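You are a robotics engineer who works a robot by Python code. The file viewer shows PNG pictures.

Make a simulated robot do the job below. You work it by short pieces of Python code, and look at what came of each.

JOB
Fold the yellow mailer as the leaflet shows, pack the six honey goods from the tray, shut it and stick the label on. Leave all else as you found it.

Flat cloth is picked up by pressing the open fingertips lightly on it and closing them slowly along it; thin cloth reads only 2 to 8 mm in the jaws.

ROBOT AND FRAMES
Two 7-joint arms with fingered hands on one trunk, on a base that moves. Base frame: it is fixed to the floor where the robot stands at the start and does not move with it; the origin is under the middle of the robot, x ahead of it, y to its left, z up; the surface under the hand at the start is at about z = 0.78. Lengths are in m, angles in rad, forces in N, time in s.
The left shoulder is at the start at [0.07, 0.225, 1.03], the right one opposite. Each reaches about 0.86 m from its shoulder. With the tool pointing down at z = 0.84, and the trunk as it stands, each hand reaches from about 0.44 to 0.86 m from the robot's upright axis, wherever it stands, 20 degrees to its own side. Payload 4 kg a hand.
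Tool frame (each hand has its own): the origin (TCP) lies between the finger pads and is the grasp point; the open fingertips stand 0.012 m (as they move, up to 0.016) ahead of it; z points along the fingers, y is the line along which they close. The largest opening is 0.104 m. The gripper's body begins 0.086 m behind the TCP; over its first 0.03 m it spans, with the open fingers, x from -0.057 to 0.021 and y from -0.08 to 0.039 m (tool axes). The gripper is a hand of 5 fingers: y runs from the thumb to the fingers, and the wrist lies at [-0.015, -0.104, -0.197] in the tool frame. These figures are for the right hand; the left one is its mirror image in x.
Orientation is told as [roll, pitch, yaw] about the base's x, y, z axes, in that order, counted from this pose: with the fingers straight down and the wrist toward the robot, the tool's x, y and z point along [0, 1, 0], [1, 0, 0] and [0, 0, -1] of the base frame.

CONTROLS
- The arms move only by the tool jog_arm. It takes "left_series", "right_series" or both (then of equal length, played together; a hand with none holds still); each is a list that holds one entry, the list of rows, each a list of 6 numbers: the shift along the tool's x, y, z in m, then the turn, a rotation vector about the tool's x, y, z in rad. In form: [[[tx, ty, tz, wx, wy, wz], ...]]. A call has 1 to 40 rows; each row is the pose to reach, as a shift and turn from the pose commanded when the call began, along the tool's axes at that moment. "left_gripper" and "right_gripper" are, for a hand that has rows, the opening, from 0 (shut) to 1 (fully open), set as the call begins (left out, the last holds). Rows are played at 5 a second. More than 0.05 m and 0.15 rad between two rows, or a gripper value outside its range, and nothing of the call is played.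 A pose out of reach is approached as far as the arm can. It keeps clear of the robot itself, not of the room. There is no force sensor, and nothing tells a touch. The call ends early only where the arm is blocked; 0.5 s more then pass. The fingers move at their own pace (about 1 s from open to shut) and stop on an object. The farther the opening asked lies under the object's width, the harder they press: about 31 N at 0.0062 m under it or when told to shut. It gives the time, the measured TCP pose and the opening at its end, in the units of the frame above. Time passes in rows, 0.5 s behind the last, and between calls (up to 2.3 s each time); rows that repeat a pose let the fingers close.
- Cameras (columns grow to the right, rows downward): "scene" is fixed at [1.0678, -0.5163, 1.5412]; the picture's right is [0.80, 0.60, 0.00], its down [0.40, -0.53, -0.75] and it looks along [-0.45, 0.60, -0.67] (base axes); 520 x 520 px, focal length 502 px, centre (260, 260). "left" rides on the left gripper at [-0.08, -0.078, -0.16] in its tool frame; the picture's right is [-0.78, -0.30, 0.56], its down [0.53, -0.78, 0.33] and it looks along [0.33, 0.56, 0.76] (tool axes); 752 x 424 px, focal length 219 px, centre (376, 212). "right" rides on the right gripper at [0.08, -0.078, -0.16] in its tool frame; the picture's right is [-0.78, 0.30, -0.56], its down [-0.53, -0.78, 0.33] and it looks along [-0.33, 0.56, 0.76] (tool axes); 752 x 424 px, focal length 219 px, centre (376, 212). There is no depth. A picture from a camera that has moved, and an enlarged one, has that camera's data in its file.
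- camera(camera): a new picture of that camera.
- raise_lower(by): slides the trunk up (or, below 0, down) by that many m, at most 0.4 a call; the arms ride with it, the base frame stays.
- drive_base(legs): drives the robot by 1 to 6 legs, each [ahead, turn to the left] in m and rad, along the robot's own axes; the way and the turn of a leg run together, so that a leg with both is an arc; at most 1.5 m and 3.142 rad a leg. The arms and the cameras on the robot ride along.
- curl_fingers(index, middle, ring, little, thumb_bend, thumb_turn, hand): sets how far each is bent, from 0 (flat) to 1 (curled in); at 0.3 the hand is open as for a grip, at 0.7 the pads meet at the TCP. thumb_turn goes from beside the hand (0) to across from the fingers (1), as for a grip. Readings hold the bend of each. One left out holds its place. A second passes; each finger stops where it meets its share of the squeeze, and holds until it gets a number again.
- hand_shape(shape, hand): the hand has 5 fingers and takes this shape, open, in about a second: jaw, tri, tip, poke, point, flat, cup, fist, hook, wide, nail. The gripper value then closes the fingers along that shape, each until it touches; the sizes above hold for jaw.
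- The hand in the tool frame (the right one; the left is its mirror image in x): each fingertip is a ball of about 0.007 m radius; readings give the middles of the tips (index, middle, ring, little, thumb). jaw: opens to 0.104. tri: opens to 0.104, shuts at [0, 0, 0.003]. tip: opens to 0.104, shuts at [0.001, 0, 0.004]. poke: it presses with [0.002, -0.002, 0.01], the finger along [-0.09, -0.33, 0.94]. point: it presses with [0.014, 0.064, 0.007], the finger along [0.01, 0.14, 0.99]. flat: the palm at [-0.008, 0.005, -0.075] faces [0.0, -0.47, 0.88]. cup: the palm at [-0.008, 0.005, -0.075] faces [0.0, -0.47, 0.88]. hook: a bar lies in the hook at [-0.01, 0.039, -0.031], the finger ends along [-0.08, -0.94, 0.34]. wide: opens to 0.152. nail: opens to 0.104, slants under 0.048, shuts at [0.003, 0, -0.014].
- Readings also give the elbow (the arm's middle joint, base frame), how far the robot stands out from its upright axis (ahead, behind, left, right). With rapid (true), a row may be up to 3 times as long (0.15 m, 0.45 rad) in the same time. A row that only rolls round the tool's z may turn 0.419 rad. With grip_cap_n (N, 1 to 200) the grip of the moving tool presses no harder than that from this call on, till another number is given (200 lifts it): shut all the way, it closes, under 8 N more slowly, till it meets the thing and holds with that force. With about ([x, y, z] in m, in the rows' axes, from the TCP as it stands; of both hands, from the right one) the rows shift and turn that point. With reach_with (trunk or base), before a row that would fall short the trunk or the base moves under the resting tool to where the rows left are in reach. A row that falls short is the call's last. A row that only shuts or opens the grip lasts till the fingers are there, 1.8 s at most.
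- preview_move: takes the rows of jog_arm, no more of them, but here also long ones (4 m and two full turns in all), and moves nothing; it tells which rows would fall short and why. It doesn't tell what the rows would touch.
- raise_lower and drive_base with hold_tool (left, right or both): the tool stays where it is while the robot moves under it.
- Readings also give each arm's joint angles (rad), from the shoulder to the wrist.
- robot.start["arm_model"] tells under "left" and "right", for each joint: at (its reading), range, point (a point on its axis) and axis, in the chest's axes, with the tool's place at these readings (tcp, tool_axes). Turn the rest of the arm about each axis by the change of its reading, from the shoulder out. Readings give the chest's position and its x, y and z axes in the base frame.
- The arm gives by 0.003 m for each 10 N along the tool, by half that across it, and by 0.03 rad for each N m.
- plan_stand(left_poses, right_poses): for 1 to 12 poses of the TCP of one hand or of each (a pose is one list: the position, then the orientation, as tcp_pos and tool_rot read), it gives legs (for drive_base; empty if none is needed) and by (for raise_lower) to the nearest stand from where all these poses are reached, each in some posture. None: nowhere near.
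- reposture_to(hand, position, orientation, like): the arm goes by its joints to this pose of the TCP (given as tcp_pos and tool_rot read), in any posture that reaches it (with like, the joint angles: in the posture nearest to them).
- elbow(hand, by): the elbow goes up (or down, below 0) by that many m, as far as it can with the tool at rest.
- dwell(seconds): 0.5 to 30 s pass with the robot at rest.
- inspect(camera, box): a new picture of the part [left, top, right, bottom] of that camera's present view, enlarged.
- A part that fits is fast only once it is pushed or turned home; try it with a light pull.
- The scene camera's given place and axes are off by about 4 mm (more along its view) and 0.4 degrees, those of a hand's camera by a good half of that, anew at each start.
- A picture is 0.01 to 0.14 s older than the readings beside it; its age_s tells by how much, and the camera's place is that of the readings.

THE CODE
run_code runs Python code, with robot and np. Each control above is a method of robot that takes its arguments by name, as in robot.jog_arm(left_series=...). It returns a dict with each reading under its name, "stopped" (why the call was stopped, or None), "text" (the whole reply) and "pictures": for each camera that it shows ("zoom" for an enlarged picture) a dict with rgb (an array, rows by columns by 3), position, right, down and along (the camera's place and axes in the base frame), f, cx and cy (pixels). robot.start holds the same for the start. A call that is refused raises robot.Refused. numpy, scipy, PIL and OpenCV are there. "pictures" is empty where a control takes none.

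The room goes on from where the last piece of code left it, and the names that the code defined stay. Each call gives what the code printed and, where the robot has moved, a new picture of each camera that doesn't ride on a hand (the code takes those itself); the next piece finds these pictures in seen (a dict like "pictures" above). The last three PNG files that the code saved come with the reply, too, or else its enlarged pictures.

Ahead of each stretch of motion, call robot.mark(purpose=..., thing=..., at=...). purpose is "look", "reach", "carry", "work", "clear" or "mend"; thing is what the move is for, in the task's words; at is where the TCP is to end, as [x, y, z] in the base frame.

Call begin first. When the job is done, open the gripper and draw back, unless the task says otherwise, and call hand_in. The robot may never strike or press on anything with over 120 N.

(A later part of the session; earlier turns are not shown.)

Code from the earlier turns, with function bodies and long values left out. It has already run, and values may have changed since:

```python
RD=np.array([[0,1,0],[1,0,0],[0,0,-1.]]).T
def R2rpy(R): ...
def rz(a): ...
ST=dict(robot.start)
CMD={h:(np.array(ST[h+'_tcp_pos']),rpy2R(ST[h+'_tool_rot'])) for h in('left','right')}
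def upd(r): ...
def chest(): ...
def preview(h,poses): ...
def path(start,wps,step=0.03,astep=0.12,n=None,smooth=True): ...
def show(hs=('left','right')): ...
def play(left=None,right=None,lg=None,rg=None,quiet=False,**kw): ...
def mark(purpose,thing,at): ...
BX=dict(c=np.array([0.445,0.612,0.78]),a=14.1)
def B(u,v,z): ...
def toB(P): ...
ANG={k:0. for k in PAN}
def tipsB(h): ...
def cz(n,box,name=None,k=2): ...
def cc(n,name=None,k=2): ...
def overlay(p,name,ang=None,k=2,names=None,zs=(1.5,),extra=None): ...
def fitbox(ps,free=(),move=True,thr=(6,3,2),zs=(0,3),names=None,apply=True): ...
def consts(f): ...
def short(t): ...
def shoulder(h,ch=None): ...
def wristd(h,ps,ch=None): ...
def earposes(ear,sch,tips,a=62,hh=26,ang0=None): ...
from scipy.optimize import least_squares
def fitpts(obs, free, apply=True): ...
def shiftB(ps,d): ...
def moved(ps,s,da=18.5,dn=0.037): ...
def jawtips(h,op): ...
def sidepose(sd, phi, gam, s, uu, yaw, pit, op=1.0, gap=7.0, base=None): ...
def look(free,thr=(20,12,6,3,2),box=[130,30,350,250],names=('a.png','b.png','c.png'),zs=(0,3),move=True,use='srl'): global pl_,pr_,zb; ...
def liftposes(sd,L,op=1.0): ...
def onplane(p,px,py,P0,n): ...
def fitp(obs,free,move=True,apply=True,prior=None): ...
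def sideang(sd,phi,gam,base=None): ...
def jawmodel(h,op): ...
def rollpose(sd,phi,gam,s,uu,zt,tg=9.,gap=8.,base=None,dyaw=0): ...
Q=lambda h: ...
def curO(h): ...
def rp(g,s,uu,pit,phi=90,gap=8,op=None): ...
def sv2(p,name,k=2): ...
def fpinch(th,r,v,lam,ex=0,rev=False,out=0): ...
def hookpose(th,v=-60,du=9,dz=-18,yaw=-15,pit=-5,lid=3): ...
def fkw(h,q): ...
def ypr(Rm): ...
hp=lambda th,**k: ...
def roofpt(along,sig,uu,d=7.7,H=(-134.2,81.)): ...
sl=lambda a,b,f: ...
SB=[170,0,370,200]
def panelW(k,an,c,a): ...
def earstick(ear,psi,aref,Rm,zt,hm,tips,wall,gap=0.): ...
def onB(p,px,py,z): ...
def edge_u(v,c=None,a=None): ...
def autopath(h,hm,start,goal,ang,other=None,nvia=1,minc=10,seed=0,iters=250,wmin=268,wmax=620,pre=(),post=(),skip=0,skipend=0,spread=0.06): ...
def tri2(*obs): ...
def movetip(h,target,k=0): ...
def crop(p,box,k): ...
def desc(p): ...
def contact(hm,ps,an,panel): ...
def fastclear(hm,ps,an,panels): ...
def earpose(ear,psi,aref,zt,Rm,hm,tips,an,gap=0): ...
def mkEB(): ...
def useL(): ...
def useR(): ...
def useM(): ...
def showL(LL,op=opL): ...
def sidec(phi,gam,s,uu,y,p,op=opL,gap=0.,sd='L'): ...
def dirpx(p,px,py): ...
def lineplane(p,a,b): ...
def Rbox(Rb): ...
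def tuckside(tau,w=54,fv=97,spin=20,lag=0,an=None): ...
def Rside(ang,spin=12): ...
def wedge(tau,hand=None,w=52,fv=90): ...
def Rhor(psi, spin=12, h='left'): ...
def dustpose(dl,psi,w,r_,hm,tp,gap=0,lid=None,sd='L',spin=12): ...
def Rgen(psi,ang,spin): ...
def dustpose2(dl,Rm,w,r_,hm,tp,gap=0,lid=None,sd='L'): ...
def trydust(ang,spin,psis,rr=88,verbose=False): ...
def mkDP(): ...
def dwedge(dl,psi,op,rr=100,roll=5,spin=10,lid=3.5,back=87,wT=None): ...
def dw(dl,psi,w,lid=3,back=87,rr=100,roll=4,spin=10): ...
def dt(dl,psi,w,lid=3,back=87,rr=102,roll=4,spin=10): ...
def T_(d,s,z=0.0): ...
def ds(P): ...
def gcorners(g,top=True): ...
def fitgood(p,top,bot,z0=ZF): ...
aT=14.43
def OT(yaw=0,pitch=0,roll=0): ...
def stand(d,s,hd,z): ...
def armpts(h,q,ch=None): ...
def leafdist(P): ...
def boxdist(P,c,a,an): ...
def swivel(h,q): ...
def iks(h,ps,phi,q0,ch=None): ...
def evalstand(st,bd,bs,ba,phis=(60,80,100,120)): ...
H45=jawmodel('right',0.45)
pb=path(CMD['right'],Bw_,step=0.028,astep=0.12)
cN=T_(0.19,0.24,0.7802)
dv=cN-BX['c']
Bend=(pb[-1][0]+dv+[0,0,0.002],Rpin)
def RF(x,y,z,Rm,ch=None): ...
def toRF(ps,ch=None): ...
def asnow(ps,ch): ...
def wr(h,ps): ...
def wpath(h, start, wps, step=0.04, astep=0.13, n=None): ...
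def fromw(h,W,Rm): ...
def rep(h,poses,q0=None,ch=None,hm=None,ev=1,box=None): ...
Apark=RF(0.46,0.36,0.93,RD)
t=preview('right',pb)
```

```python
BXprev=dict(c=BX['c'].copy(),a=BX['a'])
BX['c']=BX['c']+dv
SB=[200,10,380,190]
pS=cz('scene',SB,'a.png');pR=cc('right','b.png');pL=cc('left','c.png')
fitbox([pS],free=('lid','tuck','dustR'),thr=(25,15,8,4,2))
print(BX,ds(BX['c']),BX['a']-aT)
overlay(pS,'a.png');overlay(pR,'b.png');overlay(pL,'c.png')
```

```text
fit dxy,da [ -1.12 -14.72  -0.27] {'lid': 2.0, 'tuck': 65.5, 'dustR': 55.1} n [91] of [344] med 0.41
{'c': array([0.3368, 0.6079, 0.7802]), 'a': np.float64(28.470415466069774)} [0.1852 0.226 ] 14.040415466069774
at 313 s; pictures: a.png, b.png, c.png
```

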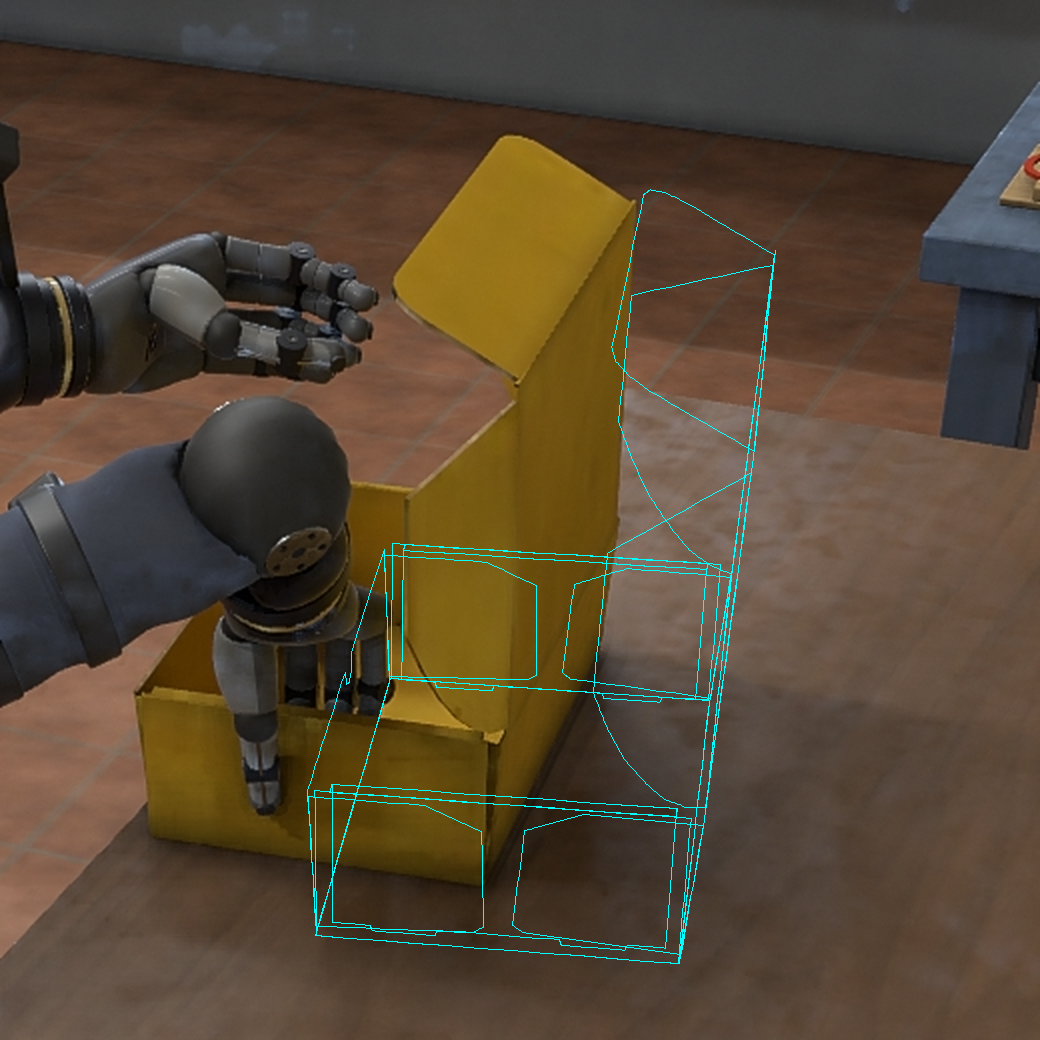

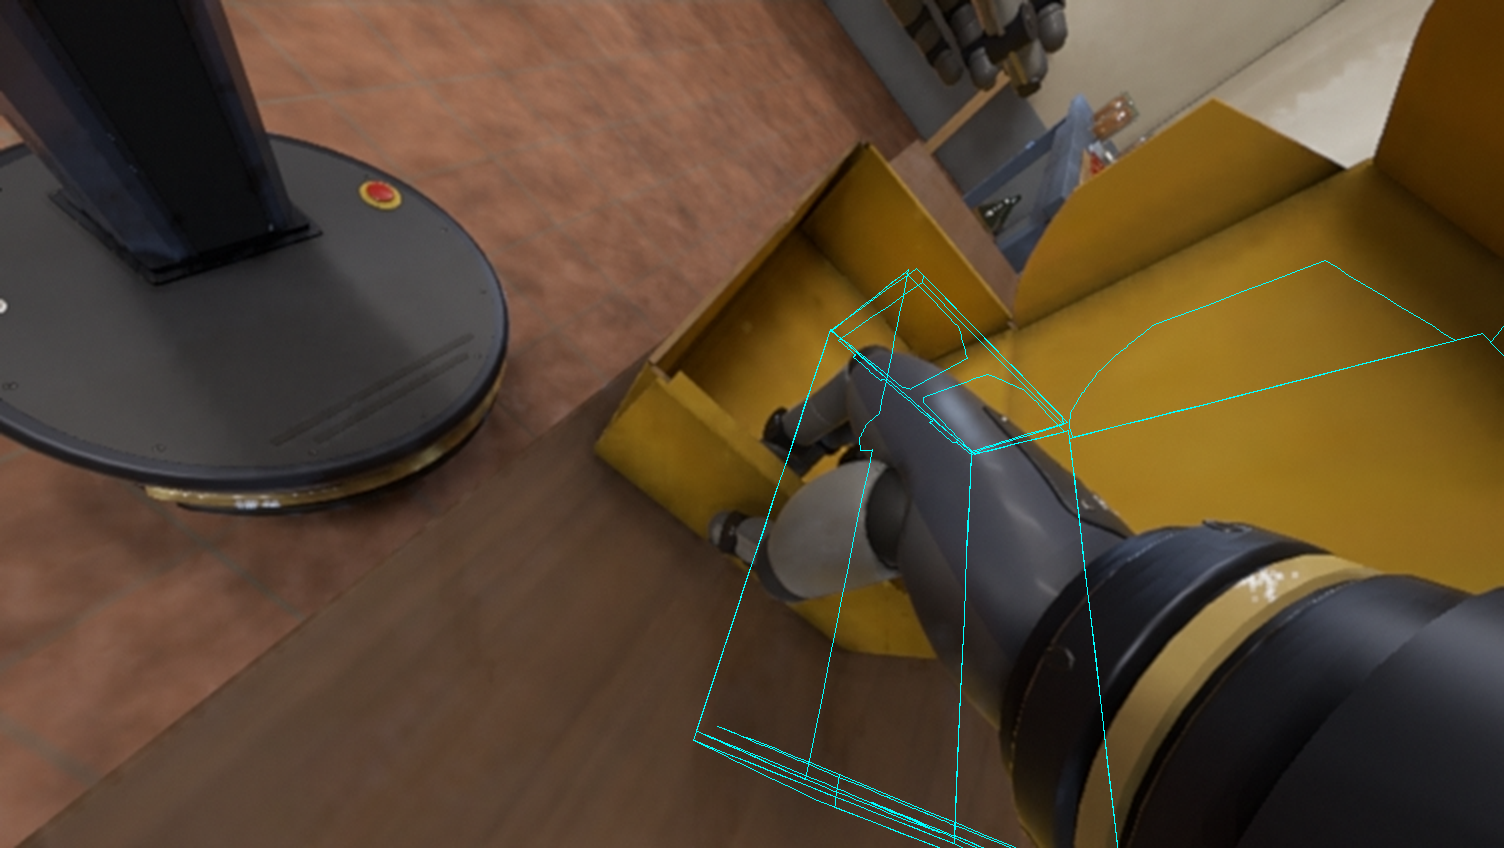

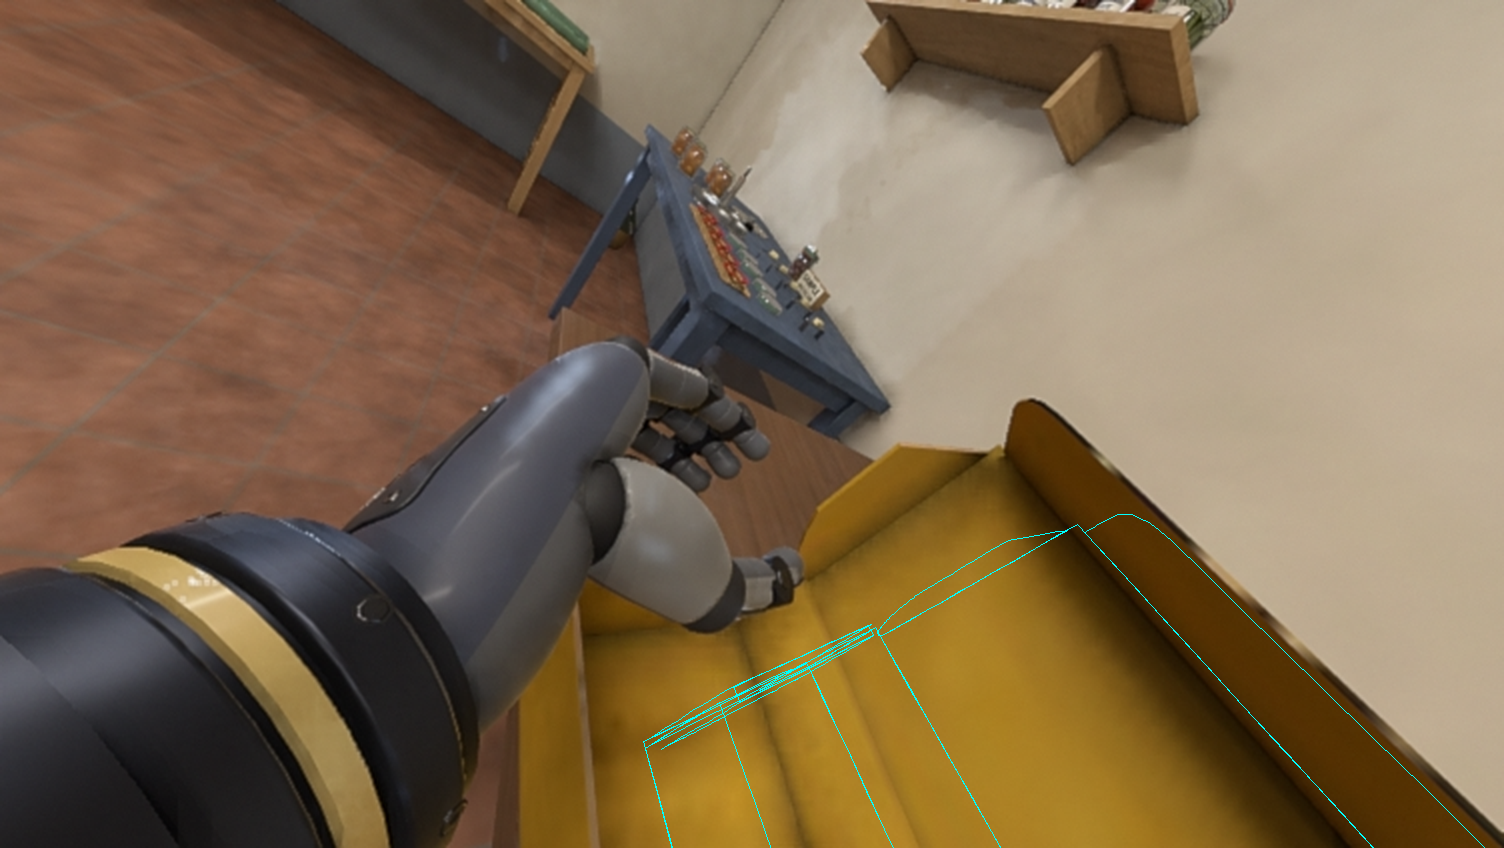

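```python
BX['c']=BXprev['c'].copy();BX['a']=BXprev['a'];ANG.update(lid=3.7,tuck=64.3,dustR=31.5)
pv=CMD['right'][0];BX['c']=np.r_[(pv+rz(-7)@(BX['c']-pv))[:2],0.7802];BX['a']-=7
fitbox([pS],free=(),thr=(20,12,6,3,2))
fitbox([pS,pR],free=('lid','tuck','dustR'),thr=(5,3,2))
print(BX,ds(BX['c']),BX['a']-aT);print(tipsB('right'))
overlay(pS,'a.png');overlay(pR,'b.png')
```

```text
fit dxy,da [-1.45  3.2  -0.93] {} n [267] of [344] med 0.31
fit dxy,da [ 1.21  0.   -0.38] {'lid': 4.1, 'tuck': 62.5, 'dustR': 30.1} n [263, 127] of [344, 324] med 0.22
{'c': array([0.2285, 0.6361, 0.7802]), 'a': np.float64(20.429583000433194)} [0.0874 0.2803] 5.999583000433194
[[ -29.2527 -126.872    35.0349]
 [ -13.6699 -126.132    36.2419]
 [   3.712  -125.8165   39.2386]
 [  19.1938 -123.9789   52.3454]
 [ -23.6862 -144.7221   37.3186]]
at 313 s; pictures: a.png, b.png
```

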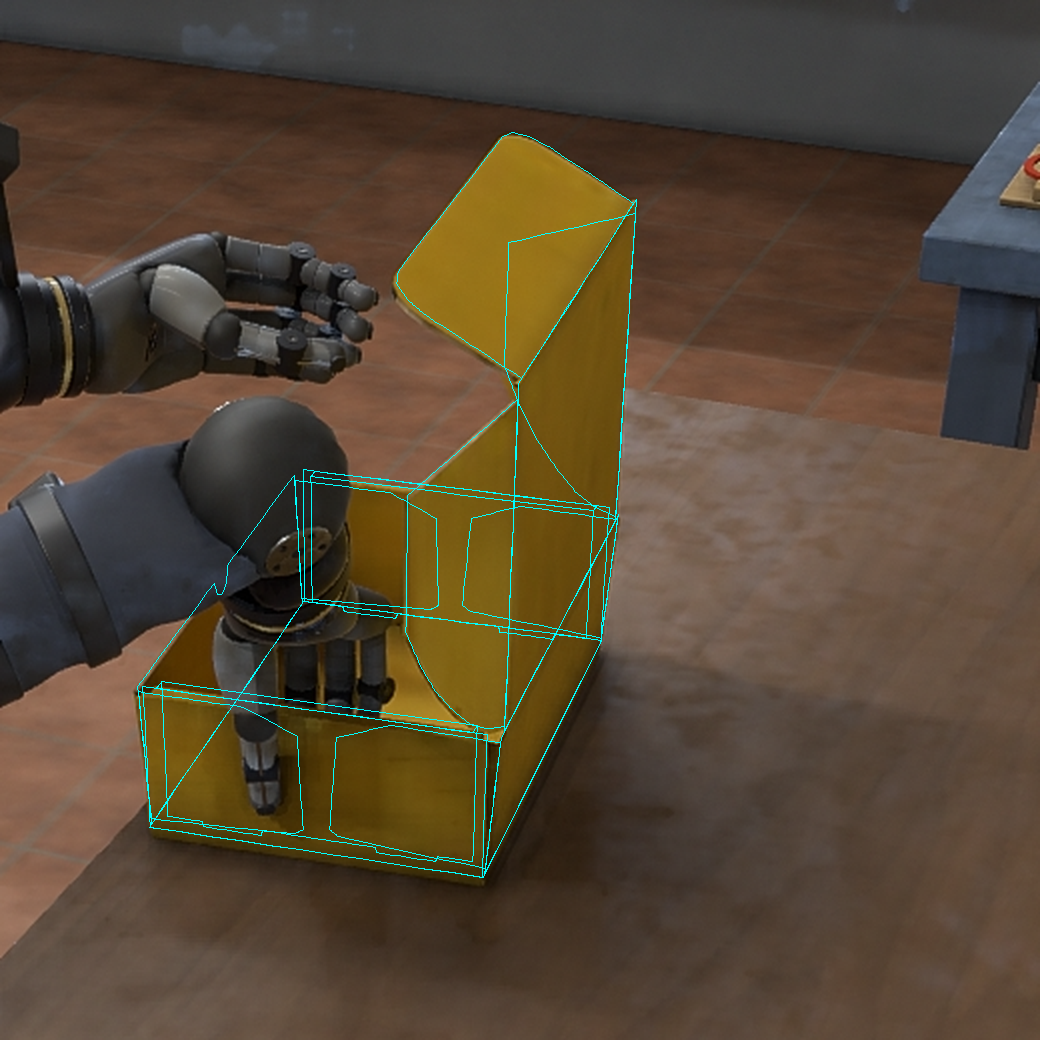

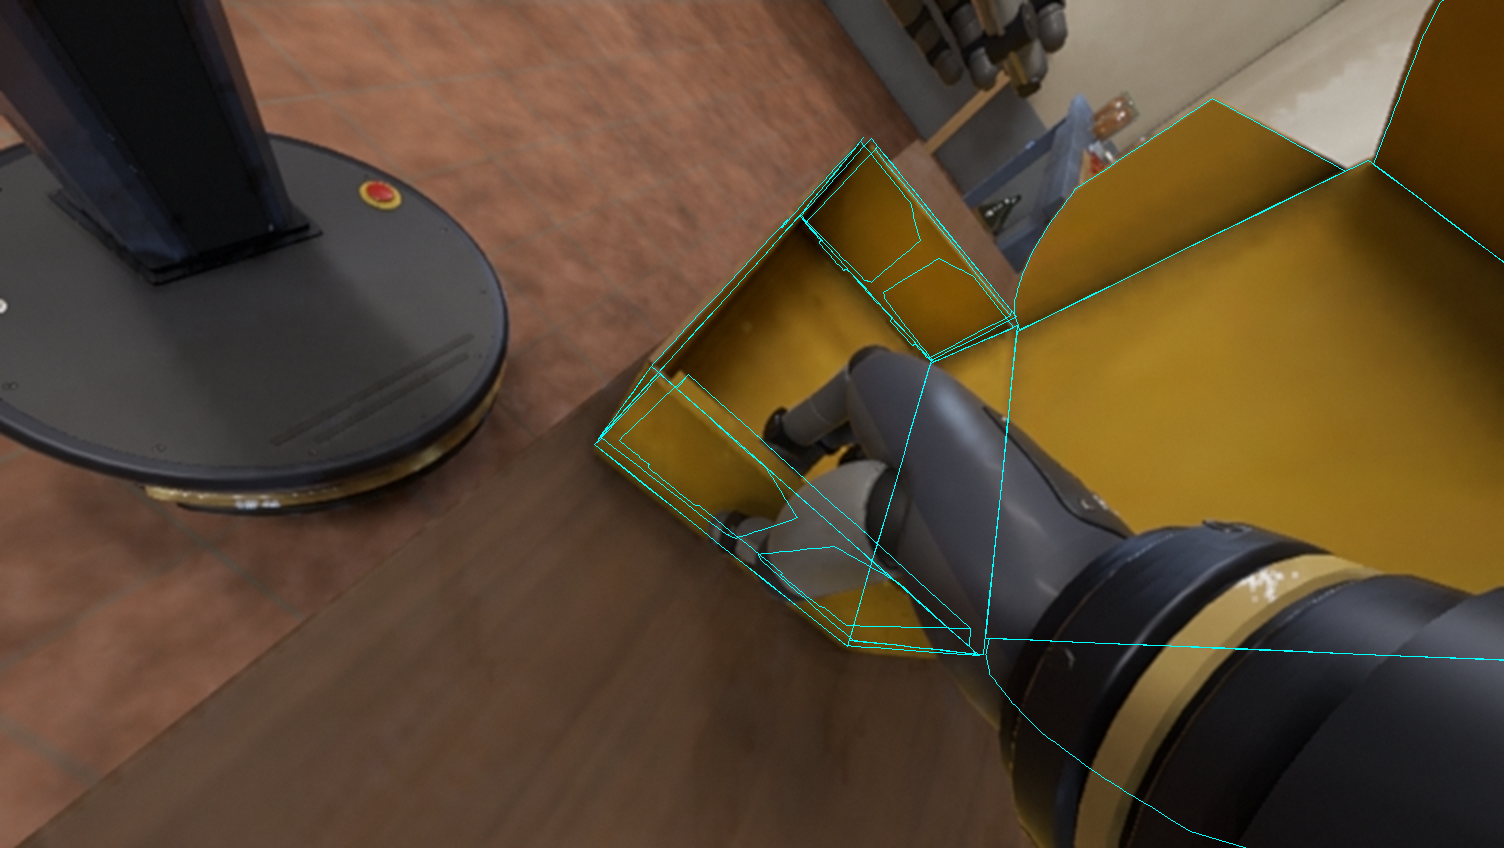

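```python
p0=CMD['right'];da=4.0
rel=p0[0]-BX['c'];Bend=(cN+rz(da)@rel+[0,0,0.002],rz(da)@p0[1]);print(wristd('right',Bend))
fr=[0.04,0.14,0.3,0.5,0.7,0.86,0.96,1.0];ps=[sl(p0,Bend,f) for f in fr]
t=preview('right',ps);print(short(t))
if t.startswith('every'):
    mark('carry','mailer',Bend[0]);r=play(right=ps)
    BX['c']=cN.copy();BX['a']+=da
```

```text
604.5442659107015
every row is in reach
right tcp [0.3729 0.4934 0.8225] rpy [  0.3   0.1 123.4] err mm [-1.2  1.   0.3] deg [-0.3  0.2 -0.4] gap 0.0008 q [ 1.12  0.26 -0.82  0.82 -1.67  1.64  1.65]
at 315 s; pictures: scene
```

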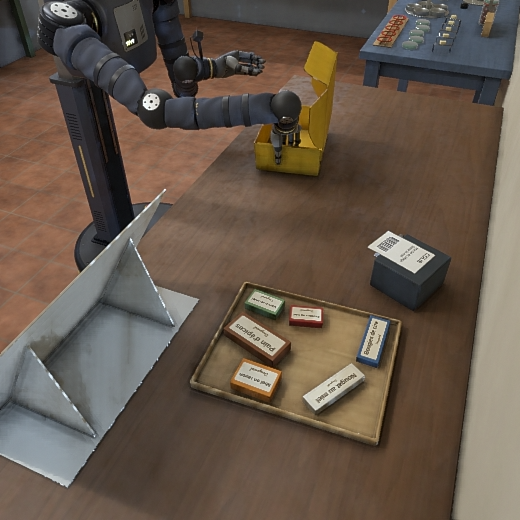

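```python
pS=cz('scene',SB);pR=cc('right');pL=cc('left')
fitbox([pS],free=(),thr=(20,12,6,3,2))
print(BX,ds(BX['c']),BX['a']-aT);print(tipsB('right'))
overlay(pS,'a.png');overlay(pR,'b.png');overlay(pL,'c.png')
```

```text
fit dxy,da [-2.64  3.41  0.17] {} n [317] of [379] med 0.29
{'c': array([0.3353, 0.6261, 0.7802]), 'a': np.float64(24.594804247582307)} [0.1883 0.244 ] 10.164804247582307
[[ -27.8779 -129.9725   37.5145]
 [ -12.294  -129.2879   38.7404]
 [   5.085  -129.0312   41.7591]
 [  20.5565 -127.2268   54.8826]
 [ -21.4678 -147.1921   39.9319]]
at 315 s; pictures: a.png, b.png, c.png
```

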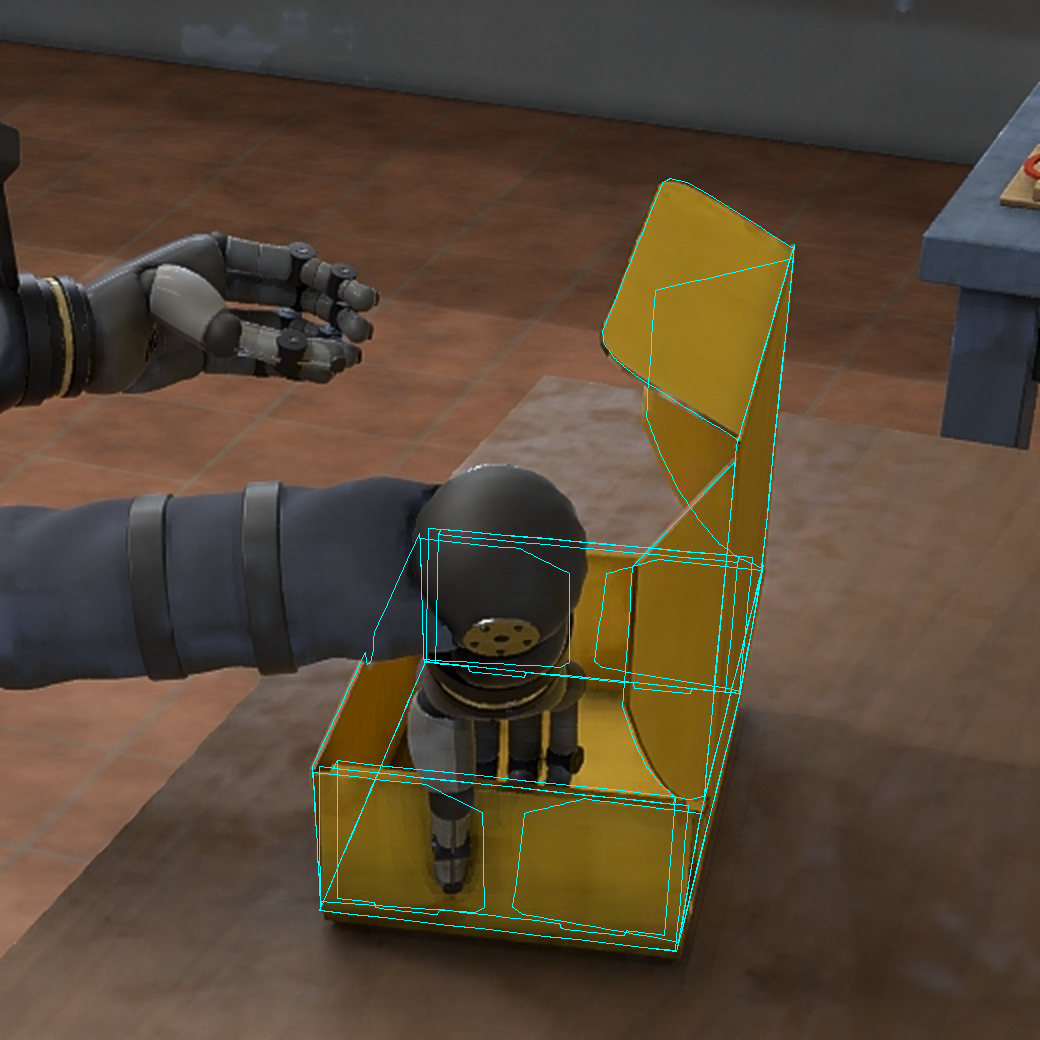

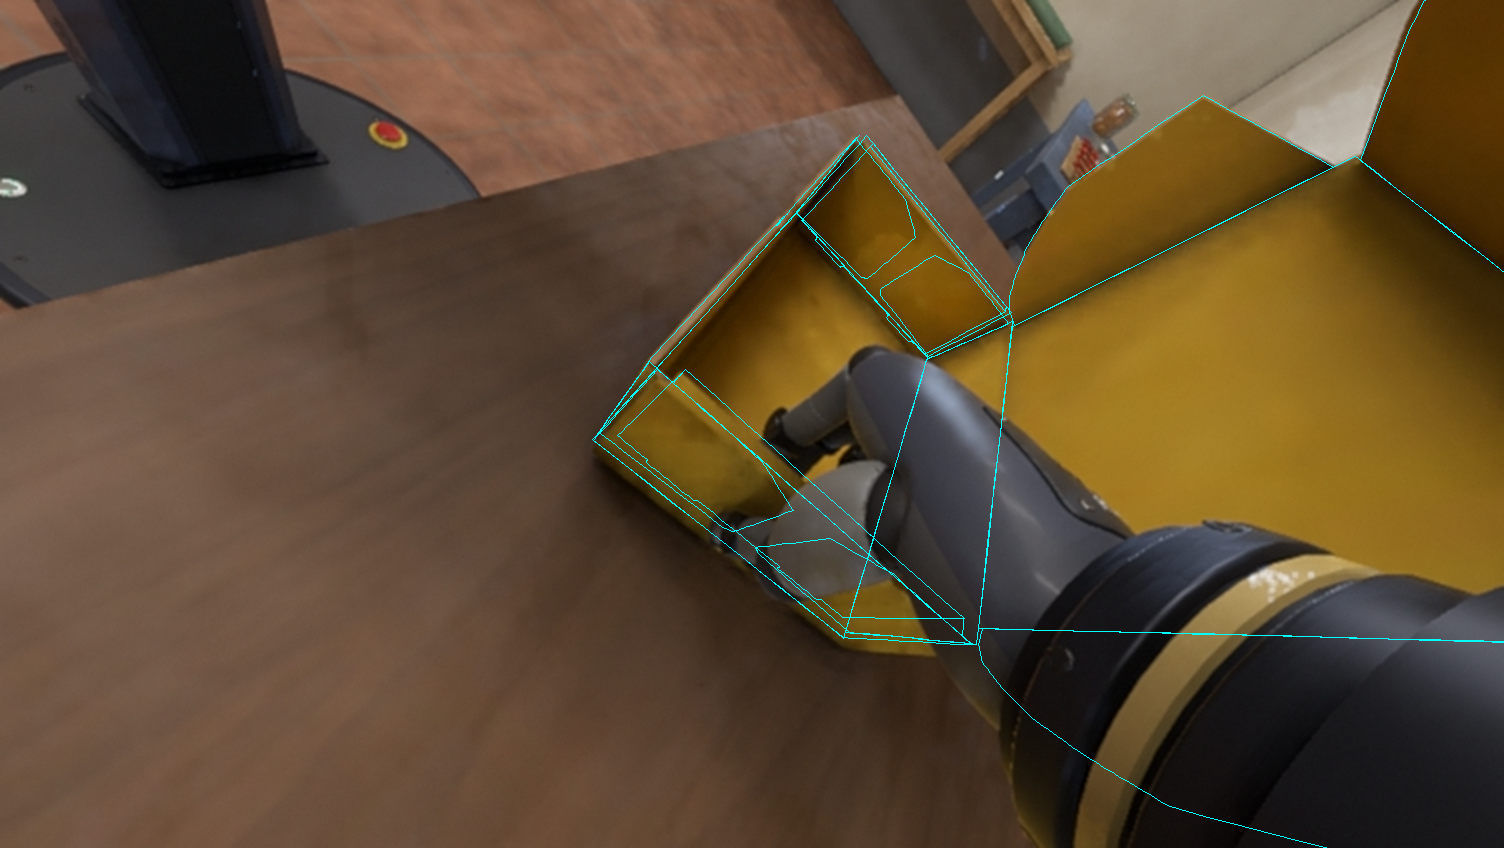

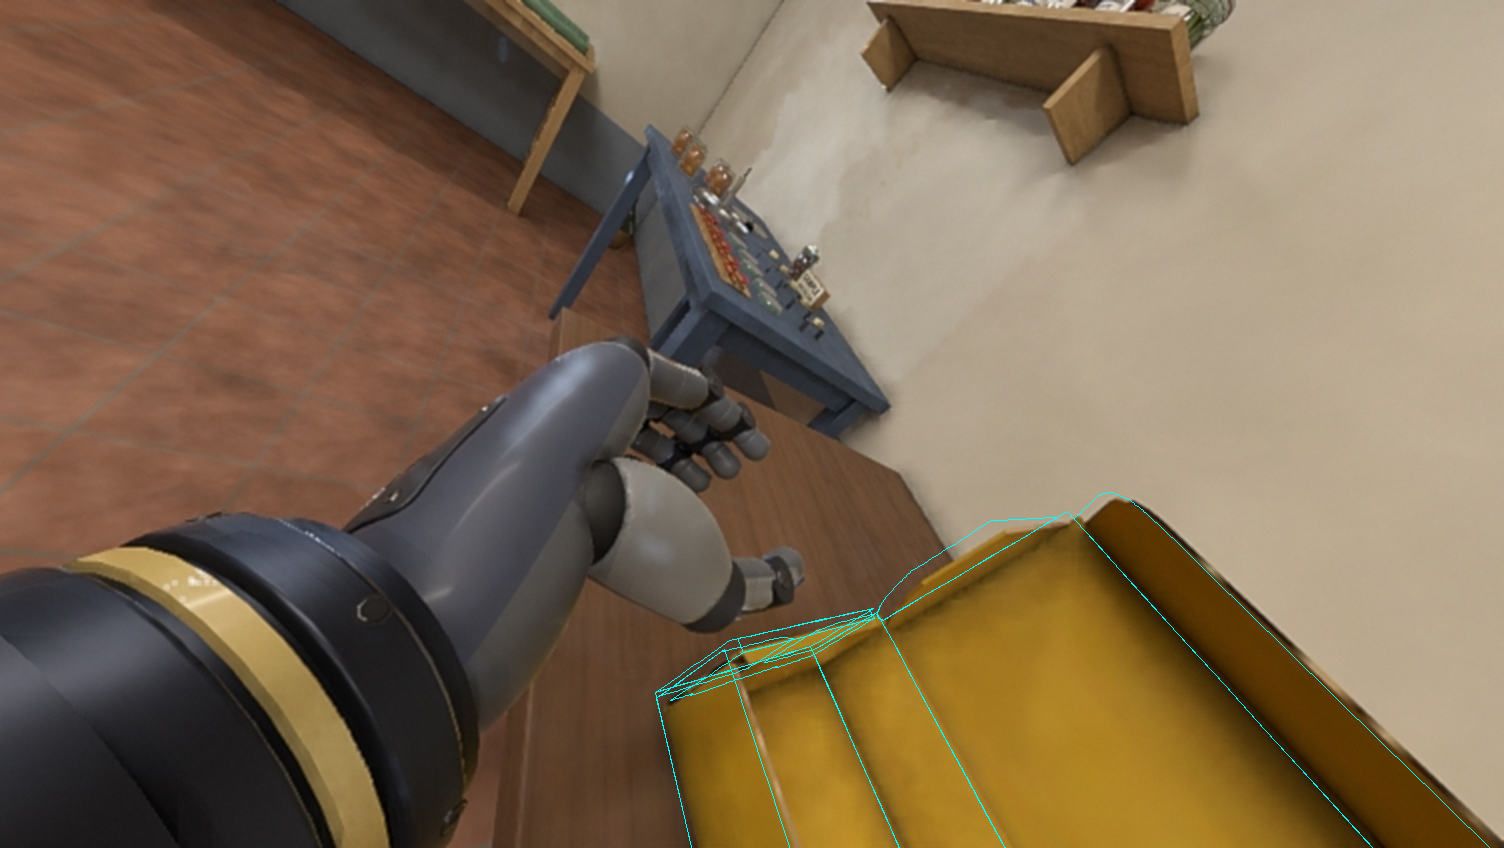

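```python
zL=cz('left',[420,235,560,325],'a.png')
p0=CMD['right']
Bpark=RF(0.27,-0.36,0.91,rz(100)@RD)
up_=(p0[0]+[0,0,0.065],p0[1]);up2=(B(-70,-160,118),p0[1])
pB=path(p0,[(p0[0]+[0,0,0.03],p0[1]),(B(-32,-138,103),p0[1]),up2,Bpark],step=0.045,astep=0.13)
qBp=rep('right',pB,hm=H45,ev=2);print(short(preview('right',pB)))
qA,e,sw=iks('left',Apark,55,np.array([0.2,0.9,0.3,2.1,1.4,-1.7,0.2]));print(qA.round(2),e,sw,wristd('left',Apark))
def armclear(h,q,ch,op=0.6):
    A,r,ps=armpts(h,q,ch);hm_=jawmodel(h,op);X=ps[0]+hm_[1]@ps[1].T/1000;A=np.r_[A,X];r=np.r_[r,hm_[2]];D=ds(A)
    tb=np.hypot(np.minimum(D[:,0],0),np.maximum(A[:,2]-0.7802,0))*1000-r
    return (leafdist(A)-r).min(),(boxdist(A,BX['c'],BX['a'],ANG)-r).min(),tb.min(),ps
q0=Q('left')
for t in np.linspace(0,1,9):
    q=q0*(1-t)+qA*t;c=armclear('left',q,chest());print(round(t,2),np.round(c[:3]),toRF(c[3])[0].round(3))
def simdrive(st,legs,qL,qR,z,pr=True):
    d,s,h=st;m=np.full(6,1e9)
    for a,t in legs:
        n=max(int(abs(a)/0.04),int(abs(t)/0.1),1)
        for i in range(n):
            hh=np.radians(h)+t/n/2;d+=a/n*np.cos(hh);s+=a/n*np.sin(hh);h+=np.degrees(t/n);ch=stand(d,s,h,z)
            c=np.r_[armclear('left',qL,ch)[:3],armclear('right',qR,ch)[:3]];m=np.minimum(m,c)
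        if pr: print(round(d,3),round(s,3),round(h,1),'min L(leaf,box,table) R(...)',m.round());m[:]=1e9
    return d,s,h
def basest():
    x,y,h=ST['robot x, y, heading'];D=ds(np.array([x,y]));return D[0],D[1],np.degrees(h)-aT
def legs_to(st,goal,R=0.25):
    # turn in place, straight, left arc of radius R
    def f(x):
        h1=np.radians(st[2])+x[0];h2=np.radians(goal[2]);return [st[0]+x[1]*np.cos(h1)+R*(np.sin(h2)-np.sin(h1))-goal[0],st[1]+x[1]*np.sin(h1)-R*(np.cos(h2)-np.cos(h1))-goal[1]]
    x=least_squares(f,[-1.4,0.3]).x;t=np.radians(goal[2]-st[2])-x[0];return [[0,float(x[0])],[float(x[1]),0],[float(R*t),float(t)]]
for R_ in (0.25,0.35,0.45):
    lg=legs_to(basest(),(-0.19,-0.36,-22),R_);print(np.round(lg,2).tolist());simdrive(basest(),lg,qA,qBp,1.133)
```

```text
0 ds [0.19  0.104] z0.867 [ 1.46  0.4  -1.56  0.89 -0.98  1.4   1.64] e0.0 sw89 wd595 leaf322 box19 low75
2 ds [0.131 0.061] z0.900 [ 1.51  0.67 -1.58  1.3  -0.97  1.34  1.78] e0.0 sw91 wd533 leaf286 box29 low109
4 ds [0.064 0.009] z0.905 [ 1.48  0.95 -1.54  1.63 -1.01  1.31  1.87] e0.0 sw89 wd468 leaf271 box73 low113
6 ds [-0.005 -0.043] z0.908 [ 1.39  1.22 -1.44  1.88 -1.03  1.32  1.89] e0.0 sw88 wd410 leaf275 box145 low117
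8 ds [-0.077 -0.094] z0.910 [ 1.02  1.51 -1.08  2.06 -1.    1.34  1.82] e0.0 sw90 wd363 leaf274 box225 low118
10 ds [-0.152 -0.145] z0.910 [ 0.52  1.95 -0.84  2.18 -0.74  1.14  1.44] e0.0 sw114 wd331 leaf294 box310 low119
every row is in reach
[ 0.19  1.03  0.1   2.22  0.95 -1.56  0.5 ] 2.330301401765832e-11 54.99999999990696 321.4741502754003
0.0 [670.  98. 131.] [0.444 0.16  0.954]
0.12 [702. 129. 173.] [0.482 0.164 1.034]
0.25 [742. 118. 160.] [0.494 0.139 1.091]
0.38 [718. 109. 158.] [0.494 0.102 1.107]
0.5 [706.  93. 166.] [0.494 0.079 1.079]
0.62 [718.  76. 184.] [0.498 0.091 1.022]
0.75 [764.  58. 151.] [0.501 0.15  0.963]
0.88 [862. 103. 127.] [0.491 0.247 0.928]
1.0 [918. 208. 139.] [0.458 0.36  0.93 ]
[[0.0, -1.37], [0.4, 0.0], [0.25, 0.99]]
-0.421 0.213 -78.4 min L(leaf,box,table) R(...) [213.  -9. 140. 315. 351. 203.]
-0.341 -0.178 -78.4 min L(leaf,box,table) R(...) [ -9.  61. 140. 614. 726. 594.]
-0.19 -0.36 -22.0 min L(leaf,box,table) R(...) [-28.  65. 140. 108. 758. 131.]
[[0.0, -1.53], [0.27, 0.0], [0.4, 1.14]]
-0.421 0.213 -87.2 min L(leaf,box,table) R(...) [177.  -4. 140. 315. 350. 202.]
-0.408 -0.052 -87.2 min L(leaf,box,table) R(...) [ 82.  67. 140. 731. 743. 664.]
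-0.19 -0.36 -22.0 min L(leaf,box,table) R(...) [-13.  65. 140. 108. 758. 131.]
[[0.0, -1.95], [-0.0, 0.0], [0.7, 1.56]]
-0.421 0.213 -111.3 min L(leaf,box,table) R(...) [176.  -3. 140. 315. 350. 202.]
-0.421 0.213 -111.3 min L(leaf,box,table) R(...) [292. 192. 140. 946. 734. 687.]
-0.171 -0.368 -22.0 min L(leaf,box,table) R(...) [ -9.  67. 140.  91. 757. 126.]
at 315 s; pictures: scene, a.png
```

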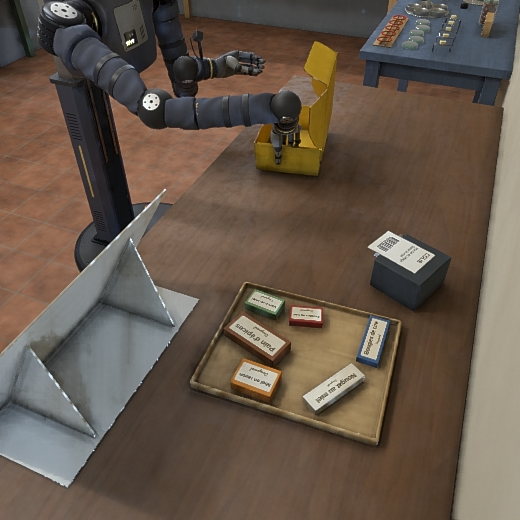

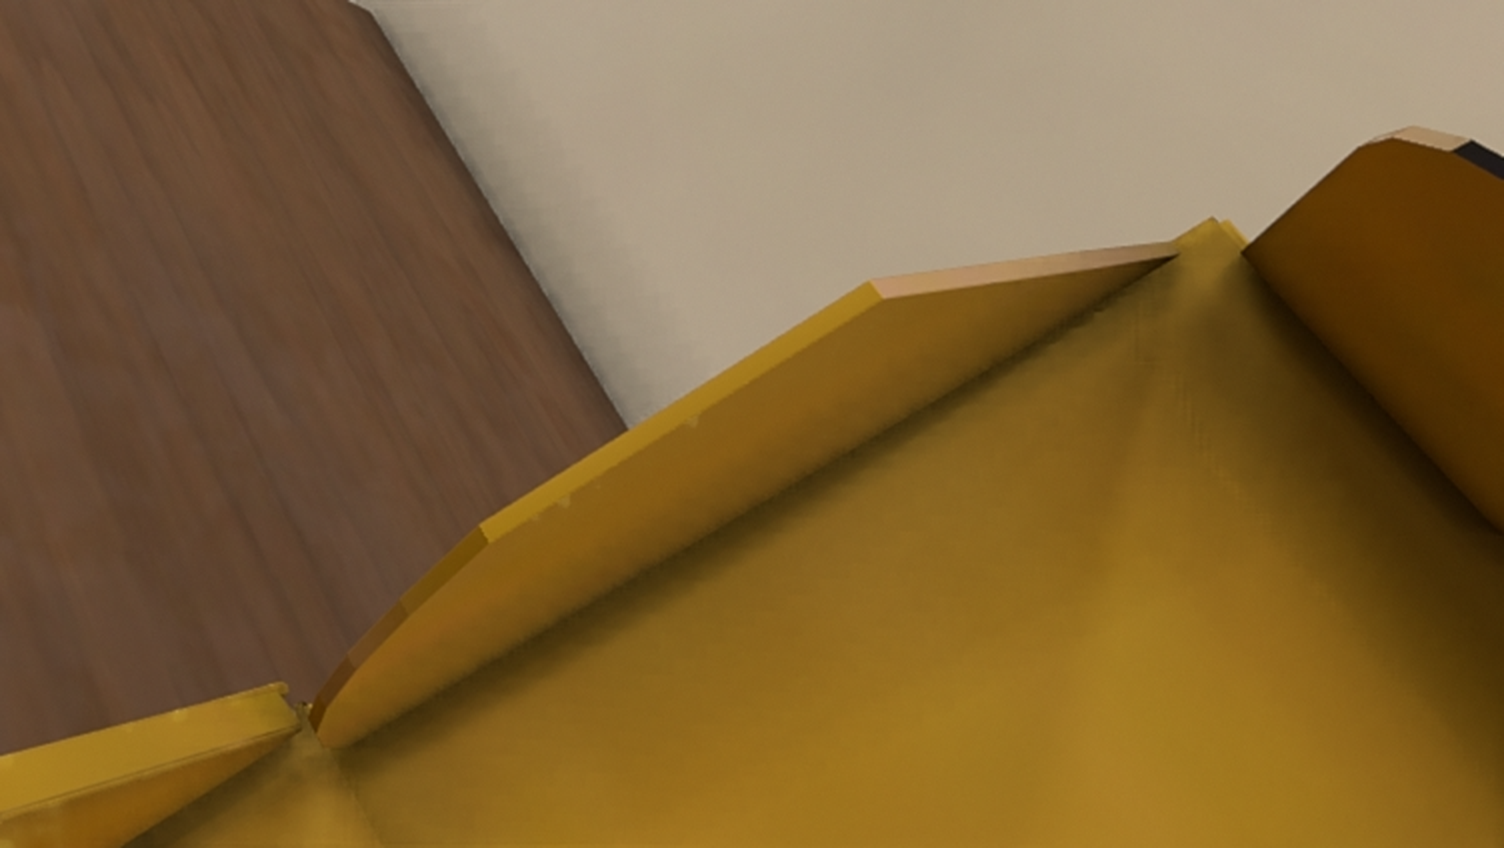

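```python
ux=rz(BX['a'])[:,0]
def onU(p,px,py,u): return toB(onplane(p,px,py,B(u,0,0),ux))
for nm,px,u in [('wall in',(295,728),80),('wall out',(283,684),80),('flap r5 in',(322,716),82),('flap r5 out',(309,712),82),('flap root',(325,745),92.5),('flap73 in',(488,540),26),('flap73 out',(478,525),26),('flap138 in',(884,298),27),('flap top root in',(1178,256),94),('lid corner',(1213,217),94)]:
    print(nm,onU(zL,*px,u).round(1))
def legs_to2(st,goal,R=0.3,back=-0.15):
    def f(x):
        d,s,h=st[0],st[1],np.radians(st[2]);h1=h+x[0];r=back/x[0];d+=r*(np.sin(h1)-np.sin(h));s-=r*(np.cos(h1)-np.cos(h));h2=np.radians(goal[2])
        return [d+x[1]*np.cos(h1)+R*(np.sin(h2)-np.sin(h1))-goal[0],s+x[1]*np.sin(h1)-R*(np.cos(h2)-np.cos(h1))-goal[1]]
    x=least_squares(f,[-1.4,0.3]).x;t=np.radians(goal[2]-st[2])-x[0];return [[back,float(x[0])],[float(x[1]),0],[float(R*t),float(t)]]
for (x,y,yw,z) in [(0.36,0.38,-30,0.93),(0.32,0.40,-40,0.93),(0.30,0.36,-70,0.93)]:
    Ap=RF(x,y,z,rz(yw)@RD);qA,e,sw=iks('left',Ap,50,np.array([0.2,0.9,0.3,2.1,1.4,-1.7,0.2]));print((x,y,yw),qA.round(2),round(e,1),round(wristd('left',Ap)))
    for R_,bk in ((0.4,-0.06),(0.45,-0.12)):
        lg=legs_to2(basest(),(-0.19,-0.36,-22),R_,bk);print(np.round(lg,2).tolist());simdrive(basest(),lg,qA,qBp,1.133)
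```

```text
wall in [ 80.  119.2  84.1]
wall out [ 80.  126.   86.2]
flap r5 in [ 82.  118.9  88.8]
flap r5 out [ 82.  120.4  87. ]
flap root [ 92.5 115.8  81.2]
flap73 in [ 26.  121.8 154.2]
flap73 out [ 26.  124.1 154.2]
flap138 in [ 27.  122.2 218. ]
flap top root in [ 94.  115.7 242.2]
lid corner [ 94.  117.8 249.3]
(0.36, 0.38, -30) [-0.3   0.93  0.73  2.29  1.41 -1.58 -0.19] 0.0 303
[[-0.06, -1.49], [0.27, 0.0], [0.44, 1.1]]
-0.462 0.25 -85.2 min L(leaf,box,table) R(...) [309.  53. 117. 318. 355. 206.]
-0.439 -0.023 -85.2 min L(leaf,box,table) R(...) [106.  58. 117. 751. 771. 688.]
-0.19 -0.36 -22.0 min L(leaf,box,table) R(...) [ 35.  72. 117. 108. 758. 131.]
[[-0.12, -1.45], [0.29, 0.0], [0.48, 1.06]]
-0.504 0.286 -82.8 min L(leaf,box,table) R(...) [368.  63. 118. 321. 357. 209.]
-0.468 0.001 -82.8 min L(leaf,box,table) R(...) [130.  77. 117. 767. 801. 710.]
-0.19 -0.36 -22.0 min L(leaf,box,table) R(...) [ 68.  79. 117. 108. 758. 131.]
(0.32, 0.4, -40) [-0.45  0.89  0.93  2.26  1.59 -1.64 -0.46] 0.0 311
[[-0.06, -1.49], [0.27, 0.0], [0.44, 1.1]]
-0.462 0.25 -85.2 min L(leaf,box,table) R(...) [343.  57. 119. 318. 355. 206.]
-0.439 -0.023 -85.2 min L(leaf,box,table) R(...) [113.  61. 119. 751. 771. 688.]
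-0.19 -0.36 -22.0 min L(leaf,box,table) R(...) [ 74.  80. 119. 108. 758. 131.]
[[-0.12, -1.45], [0.29, 0.0], [0.48, 1.06]]
-0.504 0.286 -82.8 min L(leaf,box,table) R(...) [402.  70. 120. 321. 357. 209.]
-0.468 0.001 -82.8 min L(leaf,box,table) R(...) [148.  81. 119. 767. 801. 710.]
-0.19 -0.36 -22.0 min L(leaf,box,table) R(...) [107.  91. 119. 108. 758. 131.]
(0.3, 0.36, -70) [-0.32  0.93  0.77  2.23  1.79 -1.78 -0.78] 0.0 317
[[-0.06, -1.49], [0.27, 0.0], [0.44, 1.1]]
-0.462 0.25 -85.2 min L(leaf,box,table) R(...) [388.  55. 120. 318. 355. 206.]
-0.439 -0.023 -85.2 min L(leaf,box,table) R(...) [176.  59. 120. 751. 771. 688.]
-0.19 -0.36 -22.0 min L(leaf,box,table) R(...) [ 93.  74. 120. 108. 758. 131.]
[[-0.12, -1.45], [0.29, 0.0], [0.48, 1.06]]
-0.504 0.286 -82.8 min L(leaf,box,table) R(...) [445.  76. 120. 321. 357. 209.]
-0.468 0.001 -82.8 min L(leaf,box,table) R(...) [206.  78. 120. 767. 801. 710.]
-0.19 -0.36 -22.0 min L(leaf,box,table) R(...) [117.  82. 120. 108. 758. 131.]
at 315 s; pictures: none, as the robot has not moved
```

```python
Apark=RF(0.32,0.40,0.93,rz(-40)@RD);qA,e,sw=iks('left',Apark,50,np.array([0.2,0.9,0.3,2.1,1.4,-1.7,0.2]))
q0=Q('left')
for t in np.linspace(0,1,7):
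    q=q0*(1-t)+qA*t;c=armclear('left',q,chest());print(round(t,2),np.round(c[:3]),toRF(c[3])[0].round(3))
mark('clear','mailer',Bpark[0])
dn=(p0[0]-[0,0,0.0015],p0[1])
pB=[dn,dn]+path(dn,[(p0[0]+[0,0,0.03],p0[1]),(B(-30,-138,103),p0[1]),up2,Bpark],step=0.042,astep=0.13)
t=preview('right',pB);print(short(t))
if t.startswith('every'): r=play(right=pB,rg=0.4)
```

```text
0.0 [670.  98. 131.] [0.444 0.16  0.954]
0.17 [736. 106. 156.] [0.499 0.203 1.008]
0.33 [801.  96. 144.] [0.52  0.219 1.041]
0.5 [844. 113. 159.] [0.514 0.224 1.033]
0.67 [871. 130. 167.] [0.48  0.247 0.988]
0.83 [920. 174. 135.] [0.415 0.309 0.94 ]
1.0 [940. 273. 153.] [0.32 0.4  0.93]
every row is in reach
right tcp [0.1015 0.1659 0.9123] rpy [ -0.3   0.2 114.2] err mm [-0.7  1.   2.3] deg [-0.1 -0.4 -0.3] gap 0.0415 q [ 0.4   2.   -0.77  2.19 -0.69  1.09  1.39]
at 319 s; pictures: scene
```

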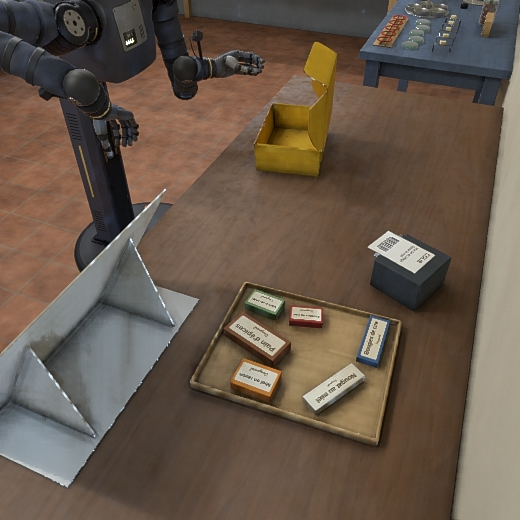

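```python
pS=cz('scene',SB);pL=cc('left')
ANG['dustL']=85
fitbox([pS],free=('lid','tuck','dustR'),thr=(8,4,2))
print(BX,ds(BX['c']),BX['a']-aT)
overlay(pS,'a.png');overlay(pL,'b.png')
mark('reach','honey goods',Apark[0])
r=upd(robot.reposture_to(hand='left',position=[float(v) for v in Apark[0]],orientation=[float(v) for v in R2rpy(Apark[1])],like=[float(v) for v in qA]))
print(r['stopped']);CMD['left']=Apark;show()
lg=legs_to2(basest(),(-0.19,-0.36,-22),0.45,-0.12);print(np.round(lg,3).tolist());simdrive(basest(),lg,Q('left'),Q('right'),chest()[0][2])
```

```text
fit dxy,da [ 4.19 -6.23  0.12] {'lid': 4.6, 'tuck': 60.9, 'dustR': 29.8} n [340] of [372] med 0.25
{'c': array([0.3395, 0.6198, 0.7802]), 'a': np.float64(24.71544115505549)} [0.1908 0.2369] 10.28544115505549
None
left tcp [-0.0389  0.9131  0.9295] rpy [  0.1  -0.2 -25.5] err mm [ 0.9 -0.1 -0.5] deg [ 0.  -0.2 -0. ] gap 0.0423 q [-0.46  0.89  0.93  2.26  1.59 -1.62 -0.46]
right tcp [0.1029 0.1654 0.9117] rpy [ -0.1   0.1 114.5] err mm [0.7 0.5 1.7] deg [-0.1 -0.2 -0. ] gap 0.0415 q [ 0.4   1.99 -0.76  2.18 -0.7   1.09  1.4 ]
[[-0.12, -1.45], [0.287, 0.0], [0.478, 1.061]]
-0.504 0.286 -82.8 min L(leaf,box,table) R(...) [402.  70. 123. 321. 353. 208.]
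-0.468 0.001 -82.8 min L(leaf,box,table) R(...) [148.  83. 122. 766. 802. 711.]
-0.19 -0.36 -22.0 min L(leaf,box,table) R(...) [106.  93. 122. 107. 753. 131.]
at 324 s; pictures: scene, a.png, b.png
```

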